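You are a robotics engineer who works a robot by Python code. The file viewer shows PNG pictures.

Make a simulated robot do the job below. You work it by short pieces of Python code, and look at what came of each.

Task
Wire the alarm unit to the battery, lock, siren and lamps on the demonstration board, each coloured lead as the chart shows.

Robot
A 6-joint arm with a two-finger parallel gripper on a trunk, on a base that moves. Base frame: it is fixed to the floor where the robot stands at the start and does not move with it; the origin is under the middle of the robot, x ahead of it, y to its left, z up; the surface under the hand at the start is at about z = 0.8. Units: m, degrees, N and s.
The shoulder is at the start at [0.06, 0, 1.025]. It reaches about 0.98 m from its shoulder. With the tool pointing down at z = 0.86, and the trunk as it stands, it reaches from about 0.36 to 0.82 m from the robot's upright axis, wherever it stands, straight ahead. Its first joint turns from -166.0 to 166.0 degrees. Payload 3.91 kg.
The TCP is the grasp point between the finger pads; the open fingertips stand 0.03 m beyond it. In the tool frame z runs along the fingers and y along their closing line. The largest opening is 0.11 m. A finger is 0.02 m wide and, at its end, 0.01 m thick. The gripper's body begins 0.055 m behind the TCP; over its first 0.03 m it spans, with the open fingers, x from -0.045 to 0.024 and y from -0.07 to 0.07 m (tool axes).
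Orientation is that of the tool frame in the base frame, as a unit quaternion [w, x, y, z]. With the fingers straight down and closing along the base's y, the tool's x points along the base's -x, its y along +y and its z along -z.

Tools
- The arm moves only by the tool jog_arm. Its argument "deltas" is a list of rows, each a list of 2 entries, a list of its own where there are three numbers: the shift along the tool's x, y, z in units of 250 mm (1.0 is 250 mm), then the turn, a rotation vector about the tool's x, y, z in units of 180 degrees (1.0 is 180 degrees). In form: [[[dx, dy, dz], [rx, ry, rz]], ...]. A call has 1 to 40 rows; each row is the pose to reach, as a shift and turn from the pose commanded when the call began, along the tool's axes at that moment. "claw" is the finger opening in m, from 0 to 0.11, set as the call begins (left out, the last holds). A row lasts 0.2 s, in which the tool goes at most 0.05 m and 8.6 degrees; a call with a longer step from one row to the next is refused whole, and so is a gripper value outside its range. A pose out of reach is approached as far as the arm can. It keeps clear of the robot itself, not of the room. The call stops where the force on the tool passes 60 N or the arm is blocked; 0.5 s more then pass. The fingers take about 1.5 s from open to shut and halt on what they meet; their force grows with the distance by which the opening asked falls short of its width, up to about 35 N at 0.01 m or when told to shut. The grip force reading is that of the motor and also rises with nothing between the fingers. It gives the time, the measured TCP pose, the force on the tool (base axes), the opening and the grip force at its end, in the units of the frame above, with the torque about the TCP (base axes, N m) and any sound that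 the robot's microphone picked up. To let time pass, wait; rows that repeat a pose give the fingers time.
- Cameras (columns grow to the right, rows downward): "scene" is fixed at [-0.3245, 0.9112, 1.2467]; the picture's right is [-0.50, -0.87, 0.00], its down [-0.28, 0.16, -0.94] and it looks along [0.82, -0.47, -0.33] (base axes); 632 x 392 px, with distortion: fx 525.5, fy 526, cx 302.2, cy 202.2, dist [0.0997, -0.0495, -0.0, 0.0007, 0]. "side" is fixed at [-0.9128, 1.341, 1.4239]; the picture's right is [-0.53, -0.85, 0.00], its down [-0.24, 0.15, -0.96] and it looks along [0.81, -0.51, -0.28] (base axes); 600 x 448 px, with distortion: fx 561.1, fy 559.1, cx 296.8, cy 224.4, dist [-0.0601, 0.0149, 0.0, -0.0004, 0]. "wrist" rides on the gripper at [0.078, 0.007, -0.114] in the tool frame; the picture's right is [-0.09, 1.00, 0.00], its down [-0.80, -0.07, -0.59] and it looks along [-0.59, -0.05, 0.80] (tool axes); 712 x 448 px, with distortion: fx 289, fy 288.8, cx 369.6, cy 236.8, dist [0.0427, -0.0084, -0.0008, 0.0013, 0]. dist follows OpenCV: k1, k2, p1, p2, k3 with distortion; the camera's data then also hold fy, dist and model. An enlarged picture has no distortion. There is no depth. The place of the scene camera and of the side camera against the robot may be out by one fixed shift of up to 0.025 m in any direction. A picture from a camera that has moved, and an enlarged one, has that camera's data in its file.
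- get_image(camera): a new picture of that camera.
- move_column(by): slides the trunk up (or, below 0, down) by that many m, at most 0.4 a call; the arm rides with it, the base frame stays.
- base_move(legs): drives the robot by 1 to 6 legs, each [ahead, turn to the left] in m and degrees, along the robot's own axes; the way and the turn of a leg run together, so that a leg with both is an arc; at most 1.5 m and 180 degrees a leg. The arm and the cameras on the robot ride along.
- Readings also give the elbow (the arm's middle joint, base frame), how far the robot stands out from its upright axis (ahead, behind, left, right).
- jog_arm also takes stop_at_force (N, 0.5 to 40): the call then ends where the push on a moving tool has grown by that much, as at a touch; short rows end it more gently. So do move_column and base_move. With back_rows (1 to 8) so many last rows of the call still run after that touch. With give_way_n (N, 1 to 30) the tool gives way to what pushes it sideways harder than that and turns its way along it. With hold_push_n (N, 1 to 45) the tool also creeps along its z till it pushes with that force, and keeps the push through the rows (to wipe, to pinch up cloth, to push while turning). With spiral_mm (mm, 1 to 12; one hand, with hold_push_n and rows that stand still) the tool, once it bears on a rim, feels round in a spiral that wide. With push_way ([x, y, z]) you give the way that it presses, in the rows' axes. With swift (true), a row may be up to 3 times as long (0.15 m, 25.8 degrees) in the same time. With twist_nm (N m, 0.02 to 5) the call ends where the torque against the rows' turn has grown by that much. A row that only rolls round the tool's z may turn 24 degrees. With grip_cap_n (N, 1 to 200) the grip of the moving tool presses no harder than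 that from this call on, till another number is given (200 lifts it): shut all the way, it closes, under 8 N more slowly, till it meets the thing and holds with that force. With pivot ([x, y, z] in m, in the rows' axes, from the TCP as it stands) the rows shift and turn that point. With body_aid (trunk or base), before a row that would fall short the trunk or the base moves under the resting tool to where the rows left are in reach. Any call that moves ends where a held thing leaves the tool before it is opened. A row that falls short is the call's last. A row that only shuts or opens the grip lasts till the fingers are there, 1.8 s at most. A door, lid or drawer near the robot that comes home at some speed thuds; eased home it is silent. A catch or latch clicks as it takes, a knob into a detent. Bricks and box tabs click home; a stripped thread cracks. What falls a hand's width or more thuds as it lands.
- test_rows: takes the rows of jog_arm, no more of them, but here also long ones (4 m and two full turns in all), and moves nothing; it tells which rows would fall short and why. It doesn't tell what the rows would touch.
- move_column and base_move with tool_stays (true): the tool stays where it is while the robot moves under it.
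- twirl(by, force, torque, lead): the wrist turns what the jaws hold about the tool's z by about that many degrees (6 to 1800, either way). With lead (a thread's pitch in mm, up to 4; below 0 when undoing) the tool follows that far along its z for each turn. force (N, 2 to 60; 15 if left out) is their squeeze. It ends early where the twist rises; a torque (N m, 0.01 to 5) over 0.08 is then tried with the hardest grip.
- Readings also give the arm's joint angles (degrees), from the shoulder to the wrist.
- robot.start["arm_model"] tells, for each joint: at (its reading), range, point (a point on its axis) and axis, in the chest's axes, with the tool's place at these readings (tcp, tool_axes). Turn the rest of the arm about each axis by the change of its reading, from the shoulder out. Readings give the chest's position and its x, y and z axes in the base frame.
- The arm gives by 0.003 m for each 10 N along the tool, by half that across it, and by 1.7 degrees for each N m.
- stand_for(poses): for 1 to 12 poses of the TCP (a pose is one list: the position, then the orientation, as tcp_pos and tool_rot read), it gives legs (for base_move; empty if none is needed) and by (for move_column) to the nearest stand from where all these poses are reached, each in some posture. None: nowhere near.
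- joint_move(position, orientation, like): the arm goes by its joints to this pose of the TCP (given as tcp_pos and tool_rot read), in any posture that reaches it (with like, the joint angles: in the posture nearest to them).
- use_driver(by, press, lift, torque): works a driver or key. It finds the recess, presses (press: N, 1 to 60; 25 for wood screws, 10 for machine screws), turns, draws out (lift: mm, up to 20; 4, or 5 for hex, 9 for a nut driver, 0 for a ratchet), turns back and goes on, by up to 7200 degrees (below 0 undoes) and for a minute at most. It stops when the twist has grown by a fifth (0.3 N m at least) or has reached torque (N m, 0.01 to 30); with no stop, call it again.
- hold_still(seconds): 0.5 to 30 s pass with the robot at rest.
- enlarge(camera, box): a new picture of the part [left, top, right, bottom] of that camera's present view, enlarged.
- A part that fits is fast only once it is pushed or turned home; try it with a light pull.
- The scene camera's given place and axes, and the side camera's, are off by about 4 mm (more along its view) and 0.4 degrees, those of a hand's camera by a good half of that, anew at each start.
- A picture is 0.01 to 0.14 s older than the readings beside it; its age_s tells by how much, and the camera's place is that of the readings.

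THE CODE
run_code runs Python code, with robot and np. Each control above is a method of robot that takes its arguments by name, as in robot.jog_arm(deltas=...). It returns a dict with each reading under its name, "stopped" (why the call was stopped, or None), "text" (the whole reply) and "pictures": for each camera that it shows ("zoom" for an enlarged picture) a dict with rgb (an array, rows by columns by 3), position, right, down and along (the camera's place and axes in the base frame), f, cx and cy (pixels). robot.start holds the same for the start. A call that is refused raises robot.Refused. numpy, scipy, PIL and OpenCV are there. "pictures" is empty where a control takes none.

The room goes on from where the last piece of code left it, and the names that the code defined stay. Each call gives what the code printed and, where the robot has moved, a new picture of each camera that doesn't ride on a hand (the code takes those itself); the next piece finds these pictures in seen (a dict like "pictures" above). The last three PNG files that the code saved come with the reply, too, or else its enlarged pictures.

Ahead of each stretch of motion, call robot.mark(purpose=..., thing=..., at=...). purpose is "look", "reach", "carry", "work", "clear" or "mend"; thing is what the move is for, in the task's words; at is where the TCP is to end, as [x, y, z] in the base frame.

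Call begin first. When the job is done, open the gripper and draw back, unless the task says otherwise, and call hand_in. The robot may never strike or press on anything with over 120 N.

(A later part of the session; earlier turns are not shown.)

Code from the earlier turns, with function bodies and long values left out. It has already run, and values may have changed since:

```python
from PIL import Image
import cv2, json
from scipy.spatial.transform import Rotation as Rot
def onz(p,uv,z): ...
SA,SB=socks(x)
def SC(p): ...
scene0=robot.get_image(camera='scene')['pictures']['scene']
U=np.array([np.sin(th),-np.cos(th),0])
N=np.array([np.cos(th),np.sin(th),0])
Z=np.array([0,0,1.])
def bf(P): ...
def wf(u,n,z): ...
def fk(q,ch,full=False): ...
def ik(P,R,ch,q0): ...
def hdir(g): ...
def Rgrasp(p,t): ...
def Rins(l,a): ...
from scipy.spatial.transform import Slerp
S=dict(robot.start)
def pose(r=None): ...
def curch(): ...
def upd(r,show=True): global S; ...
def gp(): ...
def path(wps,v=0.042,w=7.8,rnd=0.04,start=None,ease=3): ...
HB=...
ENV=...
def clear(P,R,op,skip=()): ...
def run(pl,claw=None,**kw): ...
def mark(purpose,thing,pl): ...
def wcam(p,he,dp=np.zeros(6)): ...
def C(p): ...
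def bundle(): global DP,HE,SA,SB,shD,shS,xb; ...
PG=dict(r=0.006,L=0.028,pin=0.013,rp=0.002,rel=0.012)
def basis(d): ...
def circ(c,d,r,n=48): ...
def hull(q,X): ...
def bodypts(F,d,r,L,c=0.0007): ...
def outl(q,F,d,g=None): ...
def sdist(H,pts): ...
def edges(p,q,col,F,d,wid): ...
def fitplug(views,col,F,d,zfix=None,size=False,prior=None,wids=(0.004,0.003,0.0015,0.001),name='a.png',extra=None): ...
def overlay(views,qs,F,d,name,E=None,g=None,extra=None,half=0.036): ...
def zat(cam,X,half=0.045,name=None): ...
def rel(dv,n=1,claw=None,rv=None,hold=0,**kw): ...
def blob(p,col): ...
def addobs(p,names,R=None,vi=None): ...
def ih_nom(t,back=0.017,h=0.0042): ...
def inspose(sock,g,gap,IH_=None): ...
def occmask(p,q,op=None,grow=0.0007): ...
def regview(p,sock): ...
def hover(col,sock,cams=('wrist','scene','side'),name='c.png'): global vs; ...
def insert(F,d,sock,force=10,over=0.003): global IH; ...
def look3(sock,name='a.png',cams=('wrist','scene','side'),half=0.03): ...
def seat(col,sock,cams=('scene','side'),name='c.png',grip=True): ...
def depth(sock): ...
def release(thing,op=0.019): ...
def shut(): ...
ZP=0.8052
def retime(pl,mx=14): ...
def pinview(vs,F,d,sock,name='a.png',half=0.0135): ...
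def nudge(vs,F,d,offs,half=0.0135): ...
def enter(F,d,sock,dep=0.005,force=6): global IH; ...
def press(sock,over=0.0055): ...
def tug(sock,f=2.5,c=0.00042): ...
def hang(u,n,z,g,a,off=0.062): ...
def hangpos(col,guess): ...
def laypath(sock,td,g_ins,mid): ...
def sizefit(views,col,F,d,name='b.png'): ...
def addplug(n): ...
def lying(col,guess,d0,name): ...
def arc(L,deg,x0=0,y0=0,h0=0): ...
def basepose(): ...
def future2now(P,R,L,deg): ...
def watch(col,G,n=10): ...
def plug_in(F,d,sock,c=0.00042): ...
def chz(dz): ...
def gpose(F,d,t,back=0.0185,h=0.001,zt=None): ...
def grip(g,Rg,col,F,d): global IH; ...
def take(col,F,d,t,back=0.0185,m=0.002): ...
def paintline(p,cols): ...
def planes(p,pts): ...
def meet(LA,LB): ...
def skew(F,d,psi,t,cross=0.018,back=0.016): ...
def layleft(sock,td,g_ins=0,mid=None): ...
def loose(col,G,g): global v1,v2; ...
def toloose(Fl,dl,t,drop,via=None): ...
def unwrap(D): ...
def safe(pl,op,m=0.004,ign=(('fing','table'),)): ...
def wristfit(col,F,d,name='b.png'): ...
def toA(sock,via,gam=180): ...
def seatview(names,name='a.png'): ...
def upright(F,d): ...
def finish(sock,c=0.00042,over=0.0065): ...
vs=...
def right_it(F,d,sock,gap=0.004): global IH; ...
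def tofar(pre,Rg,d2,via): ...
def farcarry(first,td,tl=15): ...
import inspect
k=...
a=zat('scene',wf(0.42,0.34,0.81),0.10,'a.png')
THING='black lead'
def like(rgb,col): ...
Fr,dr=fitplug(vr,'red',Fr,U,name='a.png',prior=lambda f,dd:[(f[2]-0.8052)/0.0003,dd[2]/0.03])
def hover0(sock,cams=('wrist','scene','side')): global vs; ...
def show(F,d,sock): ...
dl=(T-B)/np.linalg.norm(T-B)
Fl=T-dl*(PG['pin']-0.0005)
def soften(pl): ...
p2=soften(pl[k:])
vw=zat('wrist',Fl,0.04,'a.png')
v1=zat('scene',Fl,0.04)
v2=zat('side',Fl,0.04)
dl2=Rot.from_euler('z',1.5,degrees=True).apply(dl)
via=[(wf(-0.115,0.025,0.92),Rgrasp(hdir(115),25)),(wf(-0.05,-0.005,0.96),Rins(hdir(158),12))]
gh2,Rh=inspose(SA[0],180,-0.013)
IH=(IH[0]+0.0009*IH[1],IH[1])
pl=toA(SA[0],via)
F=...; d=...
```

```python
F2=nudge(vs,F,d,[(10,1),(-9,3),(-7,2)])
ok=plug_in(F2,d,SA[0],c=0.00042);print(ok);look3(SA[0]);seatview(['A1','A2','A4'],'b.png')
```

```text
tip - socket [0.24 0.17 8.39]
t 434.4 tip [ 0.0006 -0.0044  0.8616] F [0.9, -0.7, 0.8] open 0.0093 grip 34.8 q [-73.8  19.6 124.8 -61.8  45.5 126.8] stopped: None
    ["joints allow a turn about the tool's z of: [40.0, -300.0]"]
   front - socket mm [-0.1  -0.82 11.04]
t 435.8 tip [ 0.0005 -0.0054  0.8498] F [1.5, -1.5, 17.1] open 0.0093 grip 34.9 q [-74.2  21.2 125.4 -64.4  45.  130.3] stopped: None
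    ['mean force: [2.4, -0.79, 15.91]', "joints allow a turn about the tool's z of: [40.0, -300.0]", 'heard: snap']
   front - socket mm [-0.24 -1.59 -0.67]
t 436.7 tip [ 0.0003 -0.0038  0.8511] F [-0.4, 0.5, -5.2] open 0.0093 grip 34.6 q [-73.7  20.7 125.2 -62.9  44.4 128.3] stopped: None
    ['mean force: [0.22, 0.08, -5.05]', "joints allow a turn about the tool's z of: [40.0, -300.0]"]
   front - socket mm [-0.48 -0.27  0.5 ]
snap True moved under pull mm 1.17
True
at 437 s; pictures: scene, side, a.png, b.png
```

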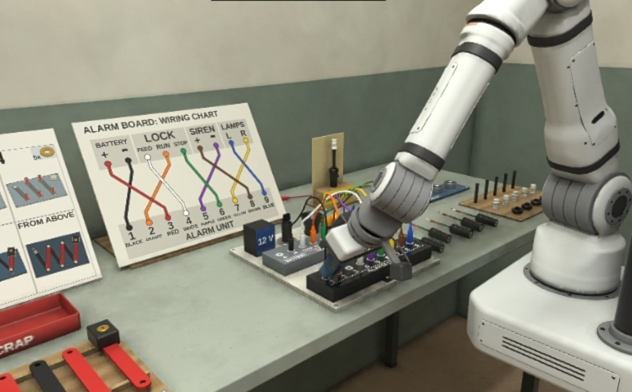

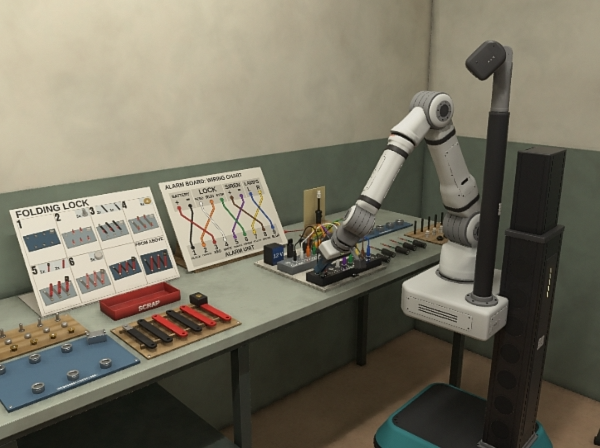

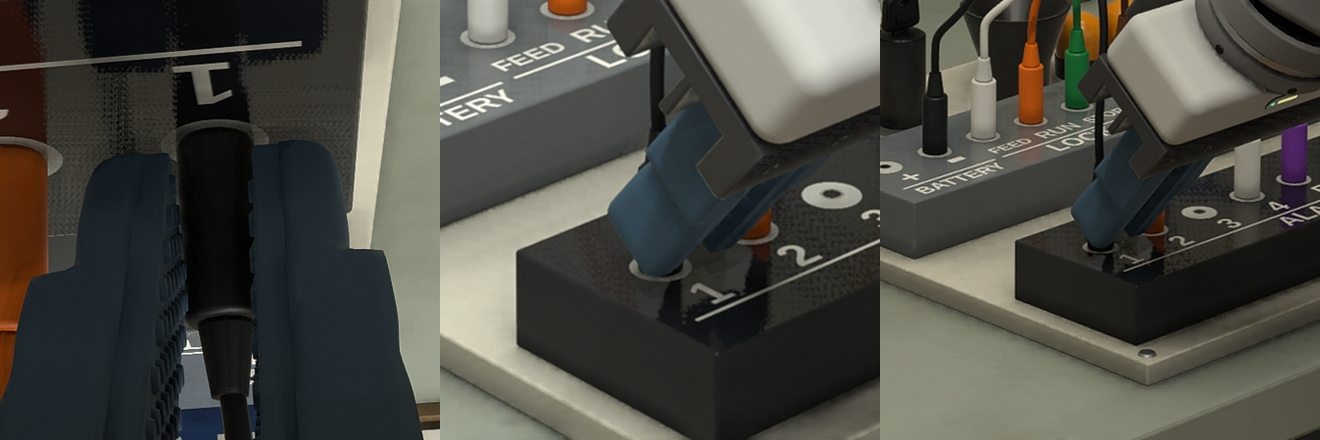

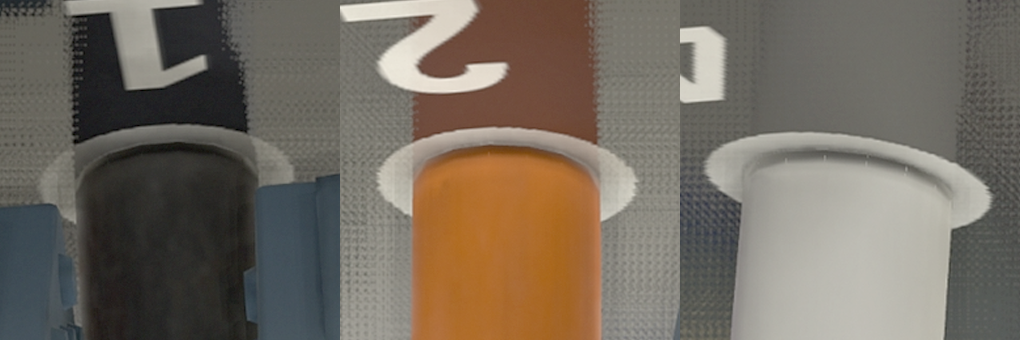

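```python
addplug('A1')
print(type(a));q=C(a)
for nme,px,z in [('plate L',(65,228),0.806),('plate F',(171,270),0.806),('plate R',(350,208),0.806),('blk FL bot',(162,249),0.806),('blk FR bot',(318,203),0.806),('blk BL bot',(107,226),0.806)]:
    print(nme,bf(onz(q,np.array(px,float),z)))
def onn(q,px,n):
    X=onz(q,np.array(px,float),0.7);o=bf(q['position']);x=bf(X);k=(n-o[1])/(x[1]-o[1]);return o+k*(x-o)
for n in (0.385,0.39):
    print('back plate',onn(q,(100,100),n),onn(q,(265,60),n))
s=SC(scene0);print('top',onn(s,(312,138),0.387),onn(s,(343,133),0.387))
for k_,v in HB.items(): print(k_,v.min(0),v.max(0))
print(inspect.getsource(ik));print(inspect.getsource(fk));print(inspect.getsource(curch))
Image.fromarray(scene0['rgb'][110:260,260:460]).resize((1200,900),Image.BICUBIC).save('a.png')
```

```text
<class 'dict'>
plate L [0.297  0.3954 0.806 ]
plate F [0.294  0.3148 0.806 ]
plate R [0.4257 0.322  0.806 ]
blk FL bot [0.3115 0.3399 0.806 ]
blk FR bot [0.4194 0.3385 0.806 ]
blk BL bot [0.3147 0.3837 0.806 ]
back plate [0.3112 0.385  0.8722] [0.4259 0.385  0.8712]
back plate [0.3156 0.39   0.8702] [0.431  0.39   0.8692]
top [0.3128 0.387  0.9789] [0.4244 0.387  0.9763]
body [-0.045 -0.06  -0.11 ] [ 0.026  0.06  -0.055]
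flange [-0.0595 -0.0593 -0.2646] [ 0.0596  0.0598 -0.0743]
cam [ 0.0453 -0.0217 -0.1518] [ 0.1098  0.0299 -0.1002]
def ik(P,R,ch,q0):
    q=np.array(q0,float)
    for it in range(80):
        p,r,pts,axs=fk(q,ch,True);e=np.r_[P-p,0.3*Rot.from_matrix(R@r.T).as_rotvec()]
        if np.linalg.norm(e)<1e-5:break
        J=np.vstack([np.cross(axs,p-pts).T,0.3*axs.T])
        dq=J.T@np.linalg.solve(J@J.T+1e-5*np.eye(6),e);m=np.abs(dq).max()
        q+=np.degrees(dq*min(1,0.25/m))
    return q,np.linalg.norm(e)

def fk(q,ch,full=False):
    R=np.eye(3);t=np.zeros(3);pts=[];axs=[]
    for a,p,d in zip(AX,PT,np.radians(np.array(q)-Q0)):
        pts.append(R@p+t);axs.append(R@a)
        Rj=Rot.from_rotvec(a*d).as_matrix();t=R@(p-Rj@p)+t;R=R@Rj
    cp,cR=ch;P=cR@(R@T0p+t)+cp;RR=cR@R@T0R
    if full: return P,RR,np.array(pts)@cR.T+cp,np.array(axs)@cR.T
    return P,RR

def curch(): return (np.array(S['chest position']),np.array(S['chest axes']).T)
at 437 s; pictures: a.png
```

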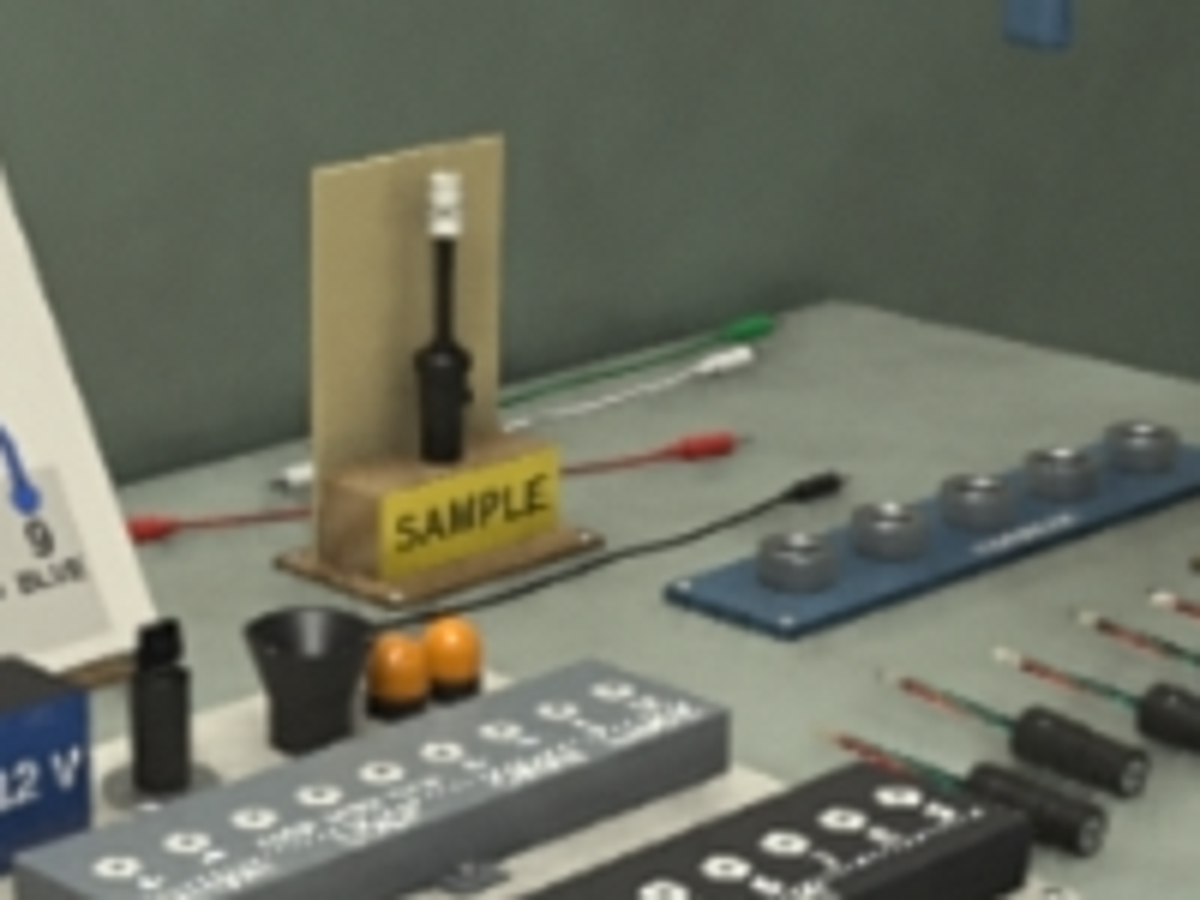

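```python
ENV['sample']=(0.309,0.423,0.336,0.388,0.8,0.846);ENV['sampleB']=(0.292,0.435,0.313,0.40,0.8,0.807)
ENV['sampleP']=(0.309,0.428,0.380,0.392,0.8,0.982);ENV['sampleC']=(0.352,0.381,0.347,0.378,0.8,0.975)
az0=np.degrees(np.arctan2(dr@N,dr@U));print(az0)
dr0=np.array([dr[0],dr[1],0]);dr0/=np.linalg.norm(dr0)
for t in (40,43,46,50):
    for az in (14,18,22,26,30):
        F2,d2=skew(Fr,dr0,az-az0,t);g,Rg=gpose(F2,d2,t,back=0.017)
        cl=sorted(clear(g-0.027*Rg[:,2],Rg,0.03))
        print(t,az,[(a_,b_,round(float(c),4)) for c,a_,b_ in cl if (a_,b_)!=('fing','table')][:3])
    ih=ih_nom(t,0.0195,0.0045)
    g,R=inspose(SB[0],0,-0.013,ih);cl=sorted(clear(g-0.027*R[:,2],R,0.017));print('   ins',[(a_,b_,round(float(c),4)) for c,a_,b_ in cl][:6])
pts=HB['flange']
for z0 in np.arange(-0.27,-0.07,0.02):
    m=(pts[:,2]>=z0)&(pts[:,2]<z0+0.02)
    if m.any(): print(round(z0,2),np.abs(pts[m,0]).max().round(3),np.abs(pts[m,1]).max().round(3))
```

```text
-16.359825139999273
40 14 [('flange', 'sampleC', -0.0106), ('flange', 'sampleP', -0.004), ('body', 'sampleP', 0.0142)]
40 18 [('flange', 'sampleP', -0.0048), ('flange', 'sampleC', -0.0018), ('body', 'sampleP', 0.0184)]
40 22 [('flange', 'sampleP', -0.0033), ('flange', 'sampleC', 0.0), ('body', 'sampleP', 0.0204)]
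40 26 [('flange', 'sampleC', 0.0038), ('flange', 'sampleP', 0.0043), ('body', 'sampleP', 0.0179)]
40 30 [('flange', 'sampleC', 0.0107), ('flange', 'sampleP', 0.0121), ('body', 'sampleP', 0.0174)]
   ins [('fing', 'blkB', 0.0041), ('fing', 'B2', 0.0052), ('body', 'batt', 0.0105), ('fing', 'batt', 0.0122), ('body', 'key', 0.0182), ('flange', 'batt', 0.0266)]
43 14 [('flange', 'sampleC', -0.0105), ('flange', 'sampleP', -0.0058), ('body', 'sampleP', 0.0106)]
43 18 [('flange', 'sampleC', -0.0091), ('flange', 'sampleP', -0.0052), ('body', 'sampleP', 0.0164)]
43 22 [('flange', 'sampleC', -0.0062), ('flange', 'sampleP', -0.0018), ('body', 'sampleP', 0.0156)]
43 26 [('flange', 'sampleC', 0.0007), ('flange', 'sampleP', 0.0061), ('body', 'sampleP', 0.0136)]
43 30 [('flange', 'sampleC', 0.0076), ('body', 'sampleP', 0.0133), ('flange', 'sampleP', 0.0157)]
   ins [('fing', 'blkB', 0.0048), ('fing', 'B2', 0.0052), ('body', 'batt', 0.0151), ('fing', 'batt', 0.0154), ('body', 'key', 0.0194), ('fing', 'B3', 0.0296)]
46 14 [('flange', 'sampleC', -0.0095), ('flange', 'sampleP', -0.0055), ('body', 'sampleP', 0.0078)]
46 18 [('flange', 'sampleC', -0.0124), ('flange', 'sampleP', -0.0045), ('body', 'sampleP', 0.0151)]
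46 22 [('flange', 'sampleC', -0.0091), ('flange', 'sampleP', -0.0002), ('body', 'sampleP', 0.0112)]
46 26 [('flange', 'sampleC', -0.0022), ('body', 'sampleP', 0.0096), ('flange', 'sampleP', 0.0101)]
46 30 [('flange', 'sampleC', 0.0022), ('body', 'sampleP', 0.0095), ('flange', 'sampleP', 0.0203)]
   ins [('fing', 'B2', 0.0052), ('fing', 'blkB', 0.0056), ('fing', 'batt', 0.0187), ('body', 'batt', 0.0196), ('body', 'key', 0.0214), ('fing', 'B3', 0.0292)]
50 14 [('flange', 'sampleC', -0.0096), ('flange', 'sampleP', -0.0059), ('body', 'sampleP', 0.0064)]
50 18 [('flange', 'sampleC', -0.0081), ('flange', 'sampleP', -0.0057), ('body', 'sampleP', 0.0096)]
50 22 [('flange', 'sampleC', -0.0128), ('flange', 'sampleP', 0.0042), ('body', 'sampleP', 0.0057)]
50 26 [('flange', 'sampleC', -0.0054), ('body', 'sampleP', 0.0047), ('flange', 'sampleP', 0.0127)]
50 30 [('flange', 'sampleC', 0.0053), ('body', 'sampleP', 0.006), ('flange', 'sampleP', 0.0207)]
   ins [('fing', 'B2', 0.0052), ('fing', 'blkB', 0.0066), ('fing', 'batt', 0.0229), ('body', 'key', 0.0251), ('body', 'batt', 0.0254), ('fing', 'B3', 0.0286)]
-0.27 0.038 0.039
-0.25 0.051 0.051
-0.23 0.06 0.059
-0.21 0.06 0.06
-0.19 0.055 0.055
-0.17 0.046 0.047
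-0.15 0.045 0.045
-0.13 0.046 0.046
-0.11 0.044 0.042
-0.09 0.033 0.034
at 437 s; pictures: none, as the robot has not moved
```

```python
def redpose(az,t,h=0.002,cross=0.018):
    F2,d2=skew(Fr,dr0,az-az0,t,cross=cross);return gpose(F2,d2,t,back=cross,h=h,zt=None)
for t,az in [(18,10),(20,12),(22,14),(22,17),(25,17),(24,26),(28,32),(35,36),(42,36),(48,36),(48,38),(46,38),(46,40)]:
    g,Rg=redpose(az,t);cl=sorted(clear(g-0.027*Rg[:,2],Rg,0.03));print(t,az,[(a_,b_,round(float(c),4)) for c,a_,b_ in cl][:4])
gA,RA=redpose(12,20,cross=0.020);dA=skew(Fr,dr0,12-az0,20)[1]
pre=gA+0.035*Z
pl=tofar(pre,RA,dA,(gA+0.15*Z-0.04*N,Rgrasp(dA,12)));print(safe(pl,0.018,m=0.001))
```

```text
18 10 [('fing', 'table', 0.0015), ('flange', 'sampleP', 0.0258), ('body', 'sampleP', 0.0526), ('flange', 'sampleC', 0.0692)]
20 12 [('fing', 'table', 0.0015), ('flange', 'sampleP', 0.0181), ('body', 'sampleP', 0.0481), ('flange', 'sampleC', 0.0617)]
22 14 [('fing', 'table', 0.0015), ('flange', 'sampleP', 0.0125), ('body', 'sampleP', 0.0439), ('flange', 'sampleC', 0.0539)]
22 17 [('fing', 'table', 0.0015), ('flange', 'sampleP', 0.0171), ('body', 'sampleP', 0.0438), ('flange', 'sampleC', 0.0548)]
25 17 [('fing', 'table', 0.0015), ('flange', 'sampleP', 0.0097), ('body', 'sampleP', 0.0381), ('flange', 'sampleC', 0.0428)]
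24 26 [('fing', 'table', 0.0015), ('flange', 'sampleP', 0.0176), ('body', 'sampleP', 0.0444), ('flange', 'sampleC', 0.0528)]
28 32 [('fing', 'table', 0.0015), ('flange', 'sampleP', 0.0184), ('body', 'sampleP', 0.0348), ('flange', 'sampleC', 0.044)]
35 36 [('fing', 'table', 0.0015), ('flange', 'sampleP', 0.0235), ('body', 'sampleP', 0.0241), ('flange', 'sampleC', 0.0327)]
42 36 [('fing', 'table', 0.0015), ('body', 'sampleP', 0.018), ('flange', 'sampleC', 0.0209), ('flange', 'sampleP', 0.0289)]
48 36 [('fing', 'table', 0.0015), ('body', 'sampleP', 0.0173), ('flange', 'sampleC', 0.0191), ('body', 'sample', 0.0308)]
48 38 [('fing', 'table', 0.0015), ('body', 'sampleP', 0.021), ('flange', 'sampleC', 0.0246), ('body', 'sample', 0.0321)]
46 38 [('fing', 'table', 0.0015), ('body', 'sampleP', 0.021), ('flange', 'sampleC', 0.0252), ('body', 'table', 0.0354)]
46 40 [('fing', 'table', 0.0015), ('body', 'sampleP', 0.0246), ('flange', 'sampleC', 0.0303), ('body', 'table', 0.0354)]
33 rows; ik err 0.0000 qmin [ -76.   -2.   83.  -63.   44. -106.] qmax [ 15.  40. 125.   1.  78. 128.] maxstep [ 6.  5.  4. 10.  5. 13.] margin 22
   clear [(('fing', 'A1'), 0.0037), (('fing', 'A2'), 0.0047), (('fing', 'blkA'), 0.017), (('fing', 'table'), 0.0365), (('flange', 'sampleP'), 0.0385), (('fing', 'board'), 0.044)]
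True
at 437 s; pictures: scene, side
```

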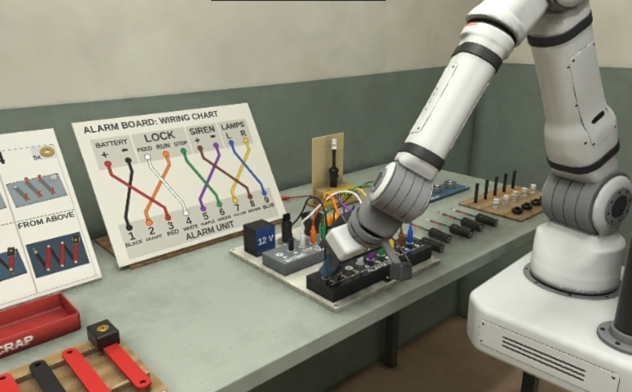

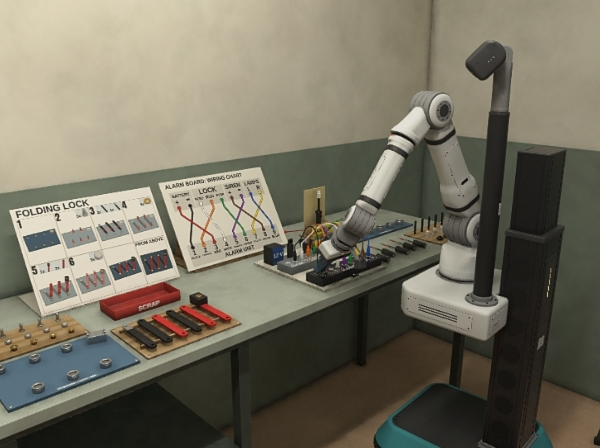

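```python
release(THING,0.017);THING='red lead'
pl=tofar(pre,RA,dA,(gA+0.15*Z-0.04*N,Rgrasp(dA,12)))
if safe(pl,0.018,m=0.001):
    mark('reach',THING,pl)
    r=run(pl[:5])
    if not r['stopped']:
        try: r=run(pl[5:],claw=0.031)
        except robot.Refused as e: print(e);r=run(soften(pl[5:]),claw=0.031)
    vr=[zat('wrist',Fr,0.04),zat('scene',Fr,0.04),zat('side',Fr,0.04)];vr[0]['occ']=occmask(vr[0],C(vr[0]))
    Fr2,dr2=fitplug(vr,'red',Fr,dr,name='a.png',prior=lambda f,dd:[(f[2]-0.8052)/0.0003,dd[2]/0.03])
    w=robot.get_image(camera='wrist')['pictures']['wrist'];Image.fromarray(w['rgb']).save('c.png')
    zat('scene',wf(0.42,0.36,0.95),0.12,'b.png')
```

```text
t 437.9 tip [ 0.0002 -0.0038  0.851 ] F [0.2, -0.1, -0.1] open 0.0174 grip 0.1 q [-73.6  20.8 125.1 -62.7  44.4 128.2] stopped: None
    ['mean force: [-0.04, -0.21, -0.11]', "joints allow a turn about the tool's z of: [40.0, -300.0]"]
33 rows; ik err 0.0000 qmin [ -76.   -2.   83.  -63.   44. -106.] qmax [ 15.  40. 125.   1.  78. 128.] maxstep [ 6.  5.  4. 10.  4. 13.] margin 22
   clear [(('fing', 'A1'), 0.0036), (('fing', 'A2'), 0.0048), (('fing', 'blkA'), 0.017), (('fing', 'table'), 0.0365), (('flange', 'sampleP'), 0.0385), (('fing', 'board'), 0.044)]
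t 439.4 tip [ 0.0073 -0.038   0.9996] F [-0.5, -0.5, 0.5] open 0.0174 grip 0.1 q [-70.9   3.9 113.9 -27.7  58.1  87.3] stopped: None
    ["joints allow a turn about the tool's z of: [80.0, -260.0]"]
   off aim mm [-0.2 -1.5 -1.3] deg 0.19
t 445.2 tip [0.5653 0.3812 0.8479] F [-0.5, 0.8, -0.5] open 0.0312 grip 0.1 q [ 11.6  39.3  84.4 -24.3  51.7 -95.1] stopped: None
    ['mean force: [0.1, 0.15, -0.31]', "joints allow a turn about the tool's z of: [260.0, -70.0]"]
   off aim mm [-2.1  0.9  5.2] deg 0.33
red front [0.5761 0.3742 0.806 ] dir [ 0.961 -0.276 -0.003] r,L 0.0052 0.0264 n [71, 68, 56] rms 0.54
at 445 s; pictures: scene, side, a.png, c.png, b.png
```

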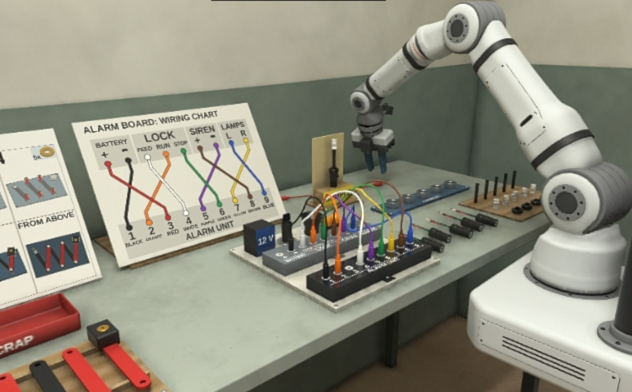

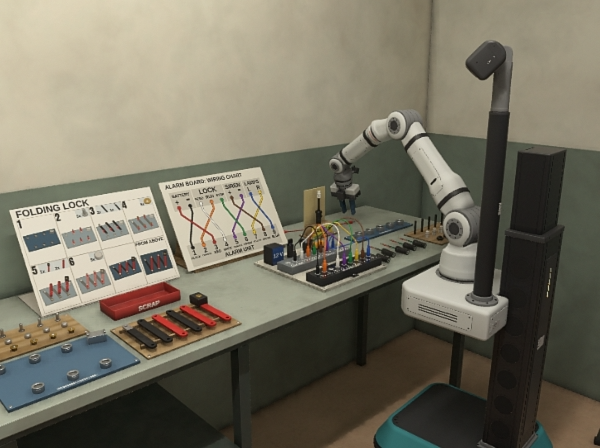

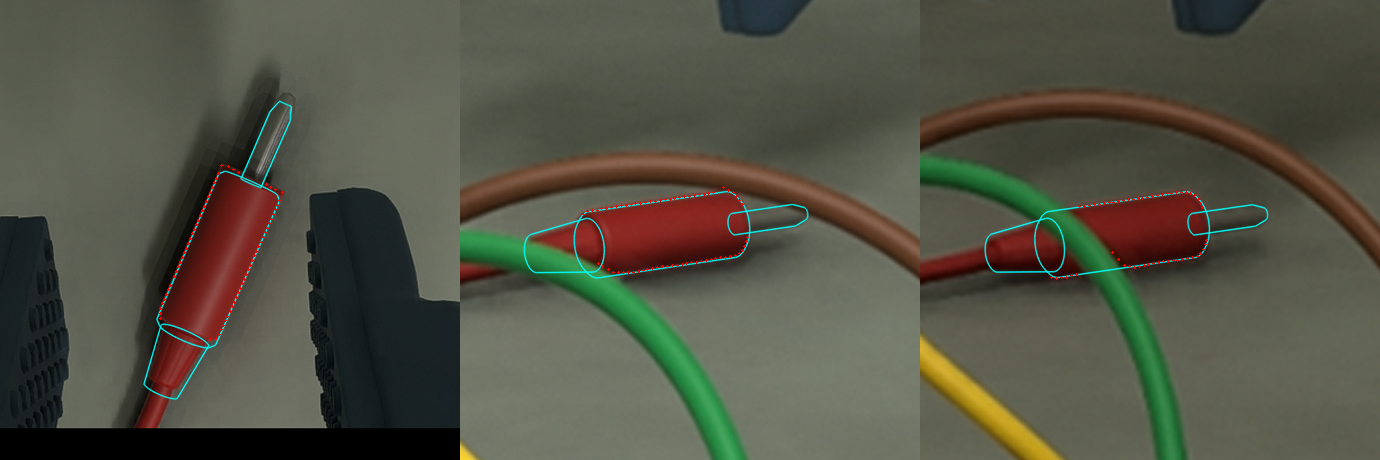

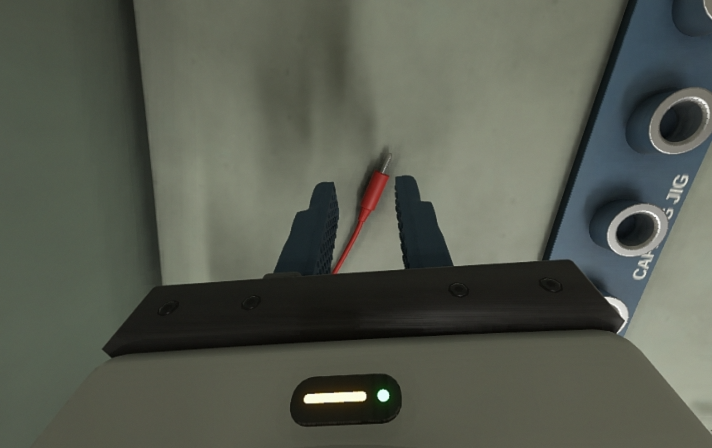

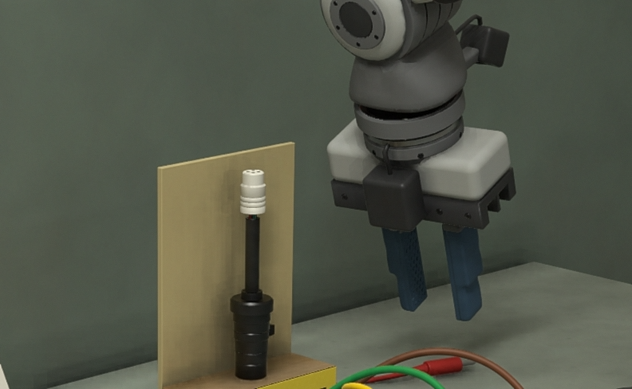

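```python
Fr=Fr2+0.0008*dr2;Fr[2]=ZP;dr0=np.array([dr2[0],dr2[1],0]);dr0/=np.linalg.norm(dr0);az0=np.degrees(np.arctan2(dr0@N,dr0@U))
# turn about the middle of the fingertips' footprint
def cagepose(az,t,h=0.0028):
    d=Rot.from_euler('z',az-az0,degrees=True).as_matrix()@dr0;c=Fr-0.016*dr0
    return gpose(c+0.016*d,d,t,back=0.0185,h=h)+(d,)
gA,RA,dA=cagepose(12,20);g0,R0=gp()
pl=path([(gA+0.55*(g0-gA)[2]*Z,RA),(gA,RA)],v=0.012,rnd=0.01,ease=2);pl+=[pl[-1]]
if safe(pl,0.031):
    mark('reach',THING,pl);r=run(pl)
    P,R=pose();print('corner z',(P+0.03*R[:,2]-0.01*R[:,0])[2])
    if not r['stopped'] and abs(S['contact_force'][2])<3:
        seq=[(12,20),(13,20),(16,20.5),(20,21.5),(24,23),(28,25.5),(31,29),(33.5,33),(35,37.5),(36,42),(36,46),(36,49),(36,50),(36,50)]
        pl=[]
        for az,t in seq:
            g,Rg,d2=cagepose(az,t);pl.append((g-0.027*Rg[:,2],Rg))
        if safe(pl,0.031,m=0.008):
            mark('reach',THING,pl);r=run(pl,claw=0.0135)
            Fe=Fr-0.016*dr0+0.016*d2
            vr=[zat('wrist',Fe,0.04)];vr[0]['occ']=occmask(vr[0],C(vr[0]))
            Fe2,de2=fitplug(vr,'red',Fe,d2,name='a.png',prior=lambda f,dd:[(f[2]-0.8054)/0.0001,dd[2]/0.01])
            P,R=pose();print('in hand',R.T@(Fe2-P),R.T@de2,'corner z',(P+0.03*R[:,2]-0.01*R[:,0])[2])
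```

```text
6 rows; ik err 0.0000 qmin [ 12.  39.  84. -26.  48. -95.] qmax [ 12.  42.  86. -24.  52. -93.] maxstep [0. 1. 1. 0. 1. 1.] margin 61
   clear [(('fing', 'table'), 0.0023), (('flange', 'sampleP'), 0.0179), (('body', 'sampleP'), 0.0454), (('flange', 'sampleC'), 0.061), (('body', 'table'), 0.0702), (('body', 'sample'), 0.0743)]
t 446.5 tip [0.5669 0.3791 0.8092] F [0.0, 0.3, -0.5] open 0.0312 grip 0.0 q [ 11.9  42.   86.3 -25.9  47.4 -92.7] stopped: None
    ["joints allow a turn about the tool's z of: [260.0, -80.0]"]
   off aim mm [-0.6  0.2  0.7] deg 0.25
corner z 0.8029900519634756
14 rows; ik err 0.0000 qmin [   5.   37.   86.  -92.   31. -100.] qmax [ 12.  42. 108. -26.  48. -47.] maxstep [ 1.  1.  3. 12.  3. 11.] margin 39
   clear [(('fing', 'table'), 0.0023), (('flange', 'sampleP'), 0.017), (('body', 'sampleP'), 0.0198), (('flange', 'sampleC'), 0.0217), (('body', 'sample'), 0.0282), (('body', 'table'), 0.0301)]
t 449.3 tip [0.566  0.3805 0.8101] F [0.0, -0.4, 0.6] open 0.0135 grip 0.5 q [  5.6  38.4 107.3 -92.1  37.4 -47.8] stopped: None
    ["joints allow a turn about the tool's z of: [220.0, -120.0]"]
   off aim mm [ 1.8 -2.9 -1.7] deg 0.42
red front [0.5774 0.3847 0.8054] dir [ 0.91   0.415 -0.   ] r,L 0.0052 0.0264 n [34] rms 0.14
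in hand [0.0039 0.0033 0.0389] [0.6299 0.2041 0.7494] corner z 0.8005218613466654
at 449 s; pictures: scene, side, a.png
```

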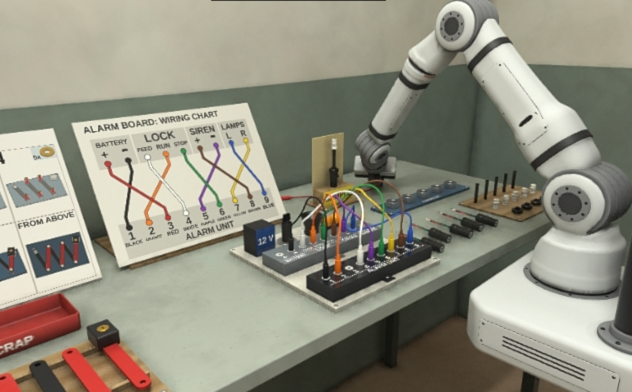

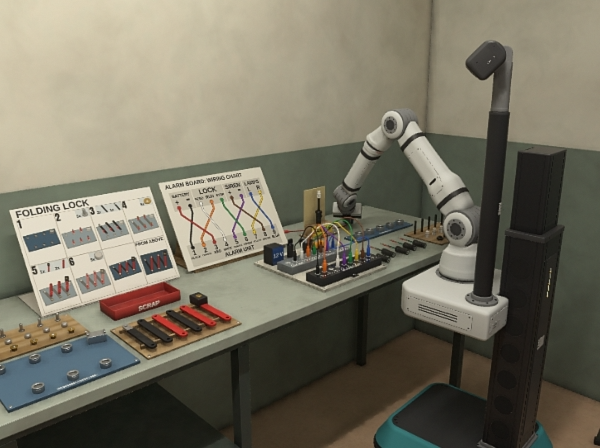

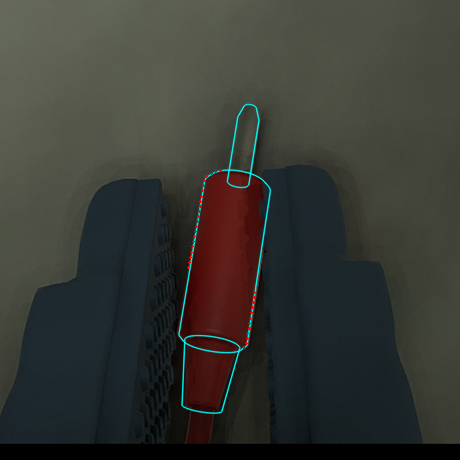

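```python
P,R=pose();robot.mark(purpose='reach',thing=THING,at=[float(x) for x in P-0.003*d2])
rel(-0.003*d2+0.0002*Z,hold=1);shut()
P,R=pose();IH=ih_nom(50,0.0185,0.0045);F0=P+R@IH[0];d0=R@IH[1]
vr=[zat('wrist',F0,0.04)];vr[0]['occ']=occmask(vr[0],C(vr[0]))
Fe2,de2=fitplug(vr,'red',F0,d0,name='a.png',prior=lambda f,dd:[(f[2]-0.8054)/0.0001,dd[2]/0.01])
print('in hand',R.T@(Fe2-P),R.T@de2,'corner z',(P+0.03*R[:,2]-0.01*R[:,0])[2],IH)
```

```text
t 449.8 tip [0.5622 0.3783 0.8111] F [0.0, 0.9, 0.9] open 0.0134 grip 0.1 q [  5.3  38.1 107.7 -91.9  37.5 -47.7] stopped: None
    ["joints allow a turn about the tool's z of: [220.0, -120.0]"]
t 450.6 tip [0.562  0.3783 0.8107] F [-0.8, 0.5, 0.5] open 0.0099 grip 35.4 q [  5.3  38.1 107.7 -91.9  37.6 -47.7] stopped: None
    ['mean force: [0.11, -0.09, 0.43]', "joints allow a turn about the tool's z of: [220.0, -120.0]"]
red front [0.5721 0.3861 0.8054] dir [0.792 0.611 0.   ] r,L 0.0052 0.0264 n [5] rms 0.02
in hand [ 0.0041 -0.0003  0.0402] [ 0.644  -0.0265  0.7646] corner z 0.8011279145747231 (array([0.0053, 0.    , 0.0413]), array([0.6428, 0.    , 0.766 ]))
at 451 s; pictures: scene, side, a.png
```

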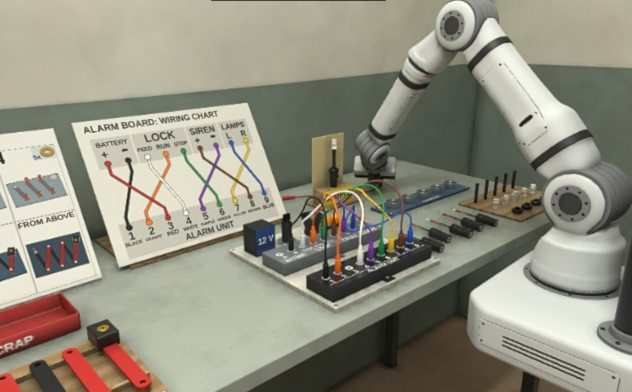

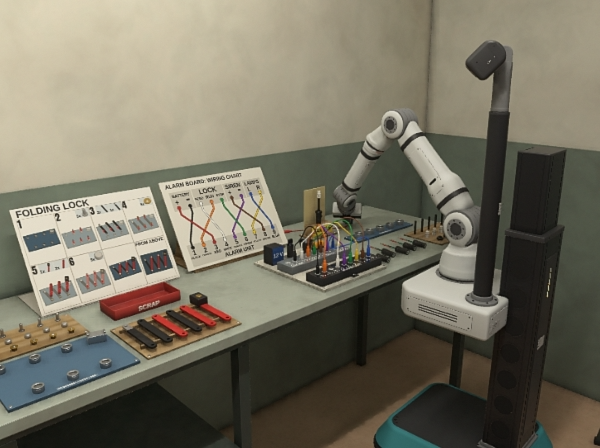

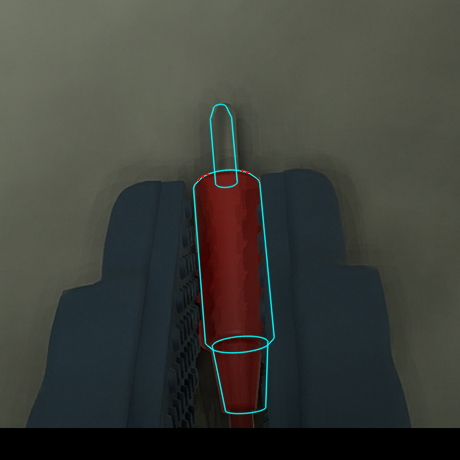

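```python
IH=(np.array([0.0041,0,0.0402]),np.array([0.644,0,0.765])/np.hypot(0.644,0.765))
g0,R0=gp();td=(-0.21,-0.003)
def redcarry(v):
    return retime(path([(g0+0.04*Z+0.02*U+0.01*N,R0),(wf(0.625,0.435,0.95),Rgrasp(hdir(-60),42)),(wf(0.61,0.44,1.09),Rgrasp(hdir(-58),36)),(wf(0.575,0.37,1.20),Rgrasp(hdir(-50),32)),(wf(0.48,0.285,1.22),Rgrasp(hdir(-40),28)),(wf(0.15,0.29,1.22),Rgrasp(hdir(-5),28)),(wf(td[0]+0.08,0.19,1.18),Rgrasp(hdir(0),30)),(wf(td[0],td[1]+0.064,1.11),Rgrasp(hdir(0),16))],v=v,ease=7,rnd=0.07))
for v in np.arange(0.036,0.0495,0.001):
    pl=redcarry(v)
    if len(pl)<=40: break
print(v,len(pl),safe(pl,0.0096))
print(np.array([bf(P+0.027*R[:,2]) for P,R in pl]).round(3))
```

```text
40 rows; ik err 0.0000 qmin [ -65.    5.   32.  -92.   36. -141.] qmax [ 12.  45. 108. -15.  97. -48.] maxstep [ 4.  4.  7. 11.  5. 12.] margin 18
   clear [(('fing', 'table'), 0.0059), (('body', 'sampleP'), 0.0204), (('flange', 'sampleC'), 0.0221), (('body', 'sample'), 0.0317), (('body', 'table'), 0.0339), (('flange', 'sampleP'), 0.0341)]
0.04 40 True
[[ 0.564  0.38   0.816]
 [ 0.569  0.382  0.825]
 [ 0.576  0.387  0.84 ]
 [ 0.585  0.393  0.859]
 [ 0.596  0.403  0.882]
 [ 0.608  0.416  0.91 ]
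 [ 0.619  0.429  0.944]
 [ 0.621  0.436  0.982]
 [ 0.618  0.438  1.02 ]
 [ 0.613  0.438  1.059]
 [ 0.606  0.432  1.097]
 [ 0.597  0.414  1.13 ]
 [ 0.587  0.394  1.162]
 [ 0.572  0.371  1.191]
 [ 0.547  0.345  1.205]
 [ 0.518  0.319  1.212]
 [ 0.486  0.296  1.218]
 [ 0.447  0.286  1.22 ]
 [ 0.407  0.286  1.22 ]
 [ 0.367  0.287  1.22 ]
 [ 0.327  0.287  1.22 ]
 [ 0.287  0.288  1.22 ]
 [ 0.246  0.288  1.22 ]
 [ 0.206  0.289  1.22 ]
 [ 0.166  0.288  1.219]
 [ 0.127  0.281  1.216]
 [ 0.09   0.269  1.211]
 [ 0.053  0.255  1.206]
 [ 0.016  0.242  1.201]
 [-0.02   0.229  1.196]
 [-0.057  0.216  1.19 ]
 [-0.094  0.203  1.185]
 [-0.127  0.184  1.176]
 [-0.151  0.155  1.161]
 [-0.168  0.128  1.146]
 [-0.182  0.106  1.134]
 [-0.193  0.088  1.125]
 [-0.202  0.074  1.117]
 [-0.207  0.066  1.112]
 [-0.21   0.061  1.11 ]]
at 451 s; pictures: scene, side
```

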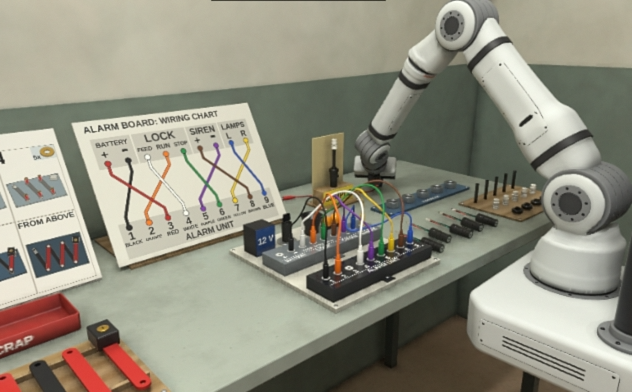

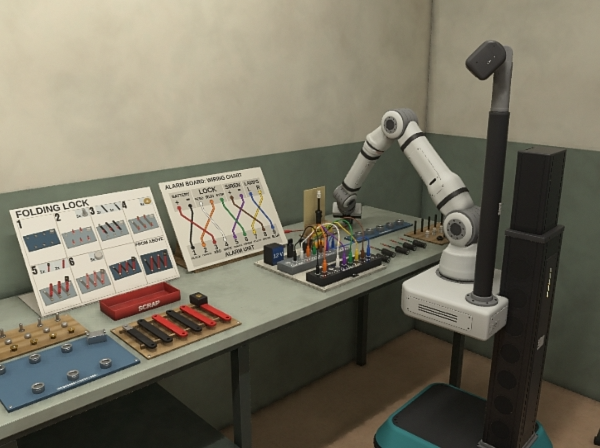

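```python
mark('carry',THING,pl);r=run(pl)
if not r['stopped']:
    r=upd(robot.hold_still(seconds=11))
G=wf(td[0],td[1],0.875)
ims=[]
for i in range(4):
    v=zat('scene',G,0.06);p=v['rgb'];h,w=p.shape[:2];m=min(h,w)
    ims.append(cv2.resize(p[(h-m)//2:(h+m)//2,(w-m)//2:(w+m)//2],(330,330)))
Image.fromarray(np.hstack(ims)).save('b.png')
pl=layleft(SB[0],td);pl+=[pl[-1]]*2
print(safe(pl,0.0096))
```

```text
t 459.1 tip [-0.2097  0.0598  1.1088] F [0.5, -0.2, -0.4] open 0.0099 grip 34.9 q [ -65.    44.5   32.6  -14.9   96.8 -113.7] stopped: None
    ["joints allow a turn about the tool's z of: [280.0, -50.0]"]
   off aim mm [-1.1 -0.5 -1.2] deg 0.09
t 470.1 tip [-0.2093  0.0598  1.109 ] F [-0.2, 1.3, -0.3] open 0.0099 grip 34.9 q [ -64.9   44.5   32.6  -14.9   96.8 -113.7] stopped: None
    ['mean force: [0.02, 0.02, -0.18]']
22 rows; ik err 0.0000 qmin [ -65.   36.   27.  -15.   86. -148.] qmax [ -34.   49.   71.   23.  102. -114.] maxstep [ 2.  5. 11.  5.  6.  3.] margin 13
   clear [(('fing', 'B2'), 0.0089), (('fing', 'blkB'), 0.025), (('fing', 'batt'), 0.0344), (('fing', 'B3'), 0.0364), (('body', 'key'), 0.04), (('body', 'batt'), 0.0437)]
True
at 470 s; pictures: scene, side, b.png
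```

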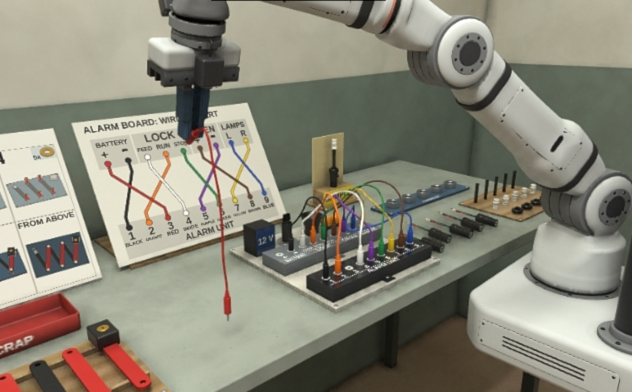

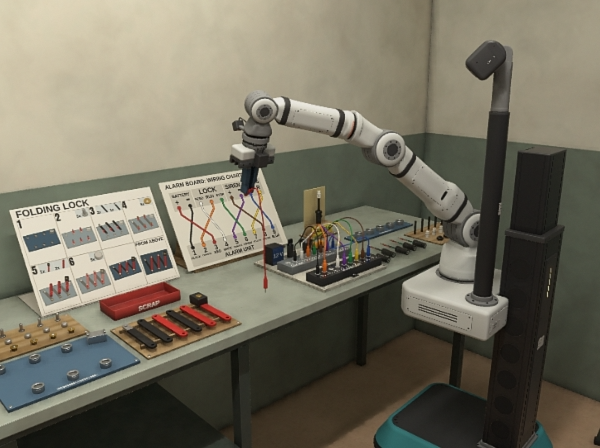

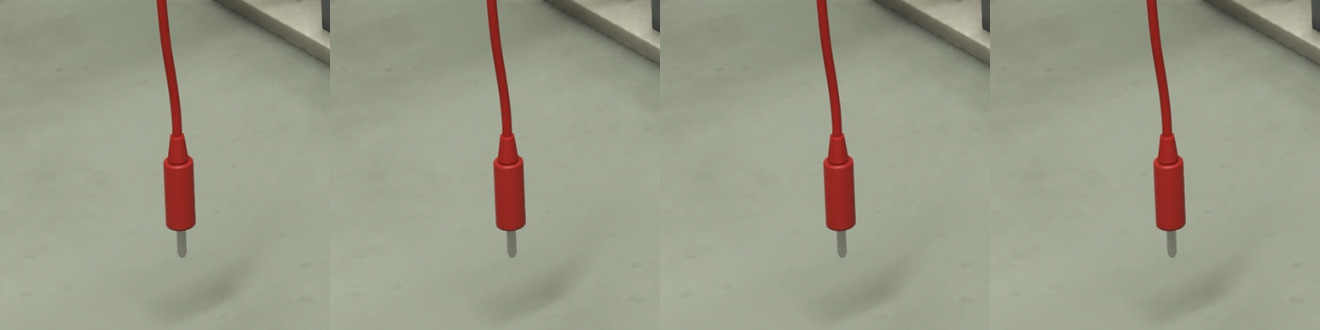

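```python
mark('carry',THING,pl);r=run(pl)
F,d=hover('red',SB[0]);pinview(vs,F,d,SB[0])
```

```text
t 474.6 tip [-0.0013  0.137   0.8697] F [0.9, 0.2, 0.0] open 0.0099 grip 34.8 q [ -33.7   48.2   70.5   23.2   94.3 -147.3] stopped: None
    ['mean force: [0.01, -0.16, 0.13]', "joints allow a turn about the tool's z of: [320.0, -20.0]"]
   off aim mm [-0.   1.2  0. ] deg 0.41
wrist ring not registered 2.4; scene ring shift mm [0.1 0.3] area 0.99; side ring shift mm [0.2 0.2] area 1.02; 
red front [-0.0021  0.1338  0.8573] dir [-0.003  0.046 -0.999] r,L 0.0052 0.0264 n [4, 28, 26] rms 0.46
tip - socket (u,n,z) mm [-2.19  3.01  8.4 ] tilt 2.6 in hand [ 0.0054 -0.0008  0.0385] [ 0.6746 -0.0031  0.7381]
px per mm 17.0
at 475 s; pictures: scene, side, c.png, a.png
```

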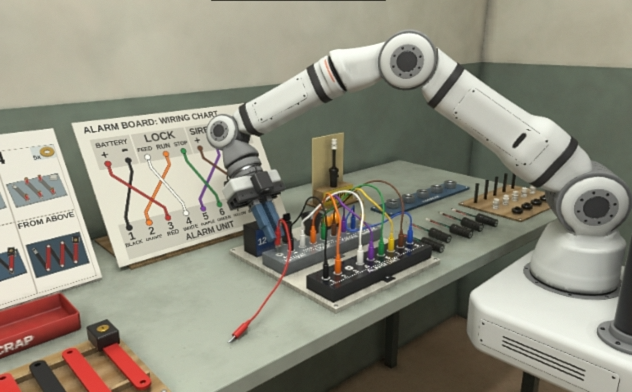

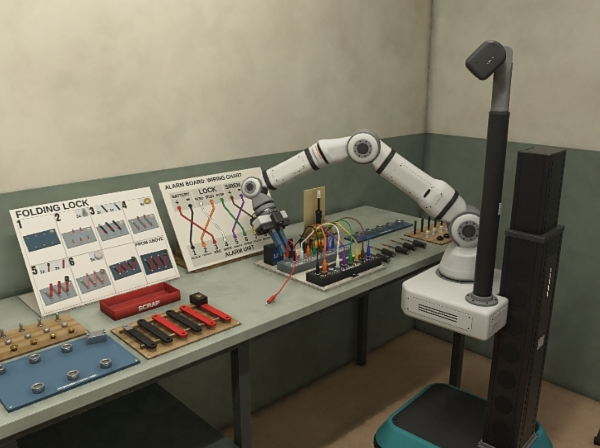

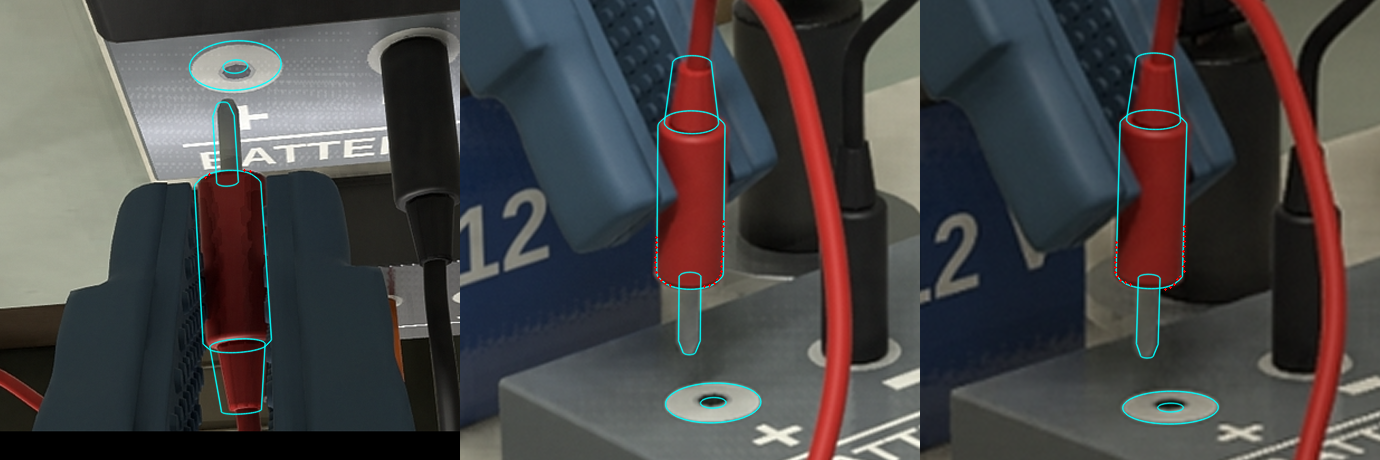

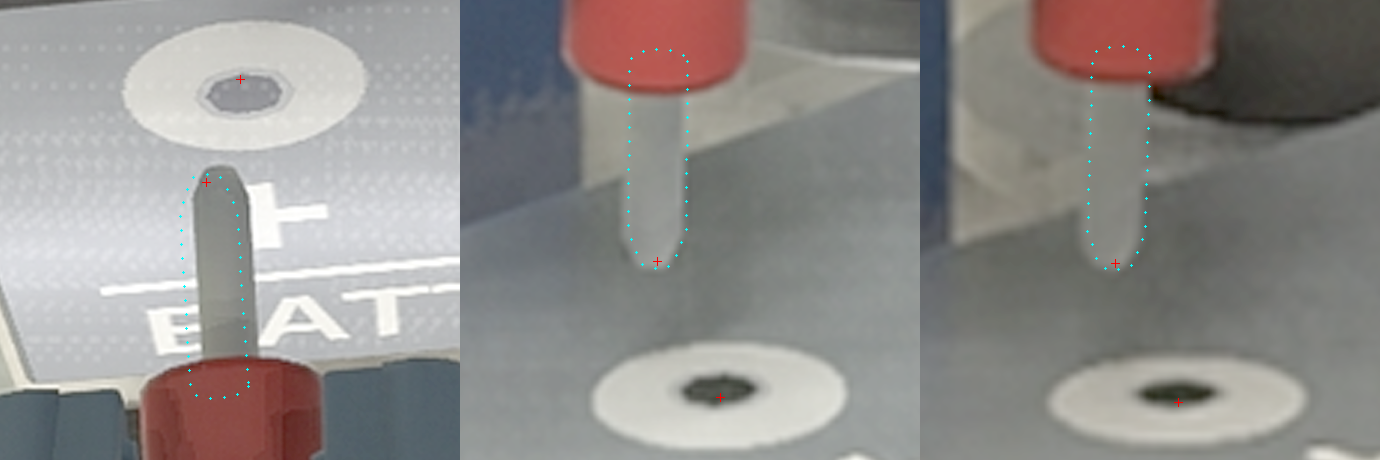

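```python
F2=nudge(vs,F,d,[(7,-14),(-6,6),(-5,8)]);T=F2+d*PG['pin']
d2=-Z+0.066*N;d2/=np.linalg.norm(d2);F2=T-d2*PG['pin']
overlay(vs,[v['q'] for v in vs],F2,d2,'b.png')
r=right_it(F2,d2,SB[0],gap=0.0045)
F,d=hover0(SB[0])
```

```text
t 475.5 tip [0.0015 0.1367 0.8663] F [0.2, -0.6, 0.6] open 0.0099 grip 35.1 q [ -33.    50.    69.1   24.8   97.1 -147.9] stopped: None
    ['mean force: [-0.08, 0.44, -0.63]', "joints allow a turn about the tool's z of: [320.0, -20.0]"]
   off aim mm [ 1.7 -0.5  0.1] deg 0.24
wrist ring not registered None; scene ring not registered None; side ring shift mm [0.2 0.2] area 1.01; 
tip - socket [0.84 1.72 4.55] tilt 0.2 in hand [ 0.0061 -0.0006  0.0388]
px per mm 17.0
at 476 s; pictures: scene, side, b.png, c.png, a.png
```

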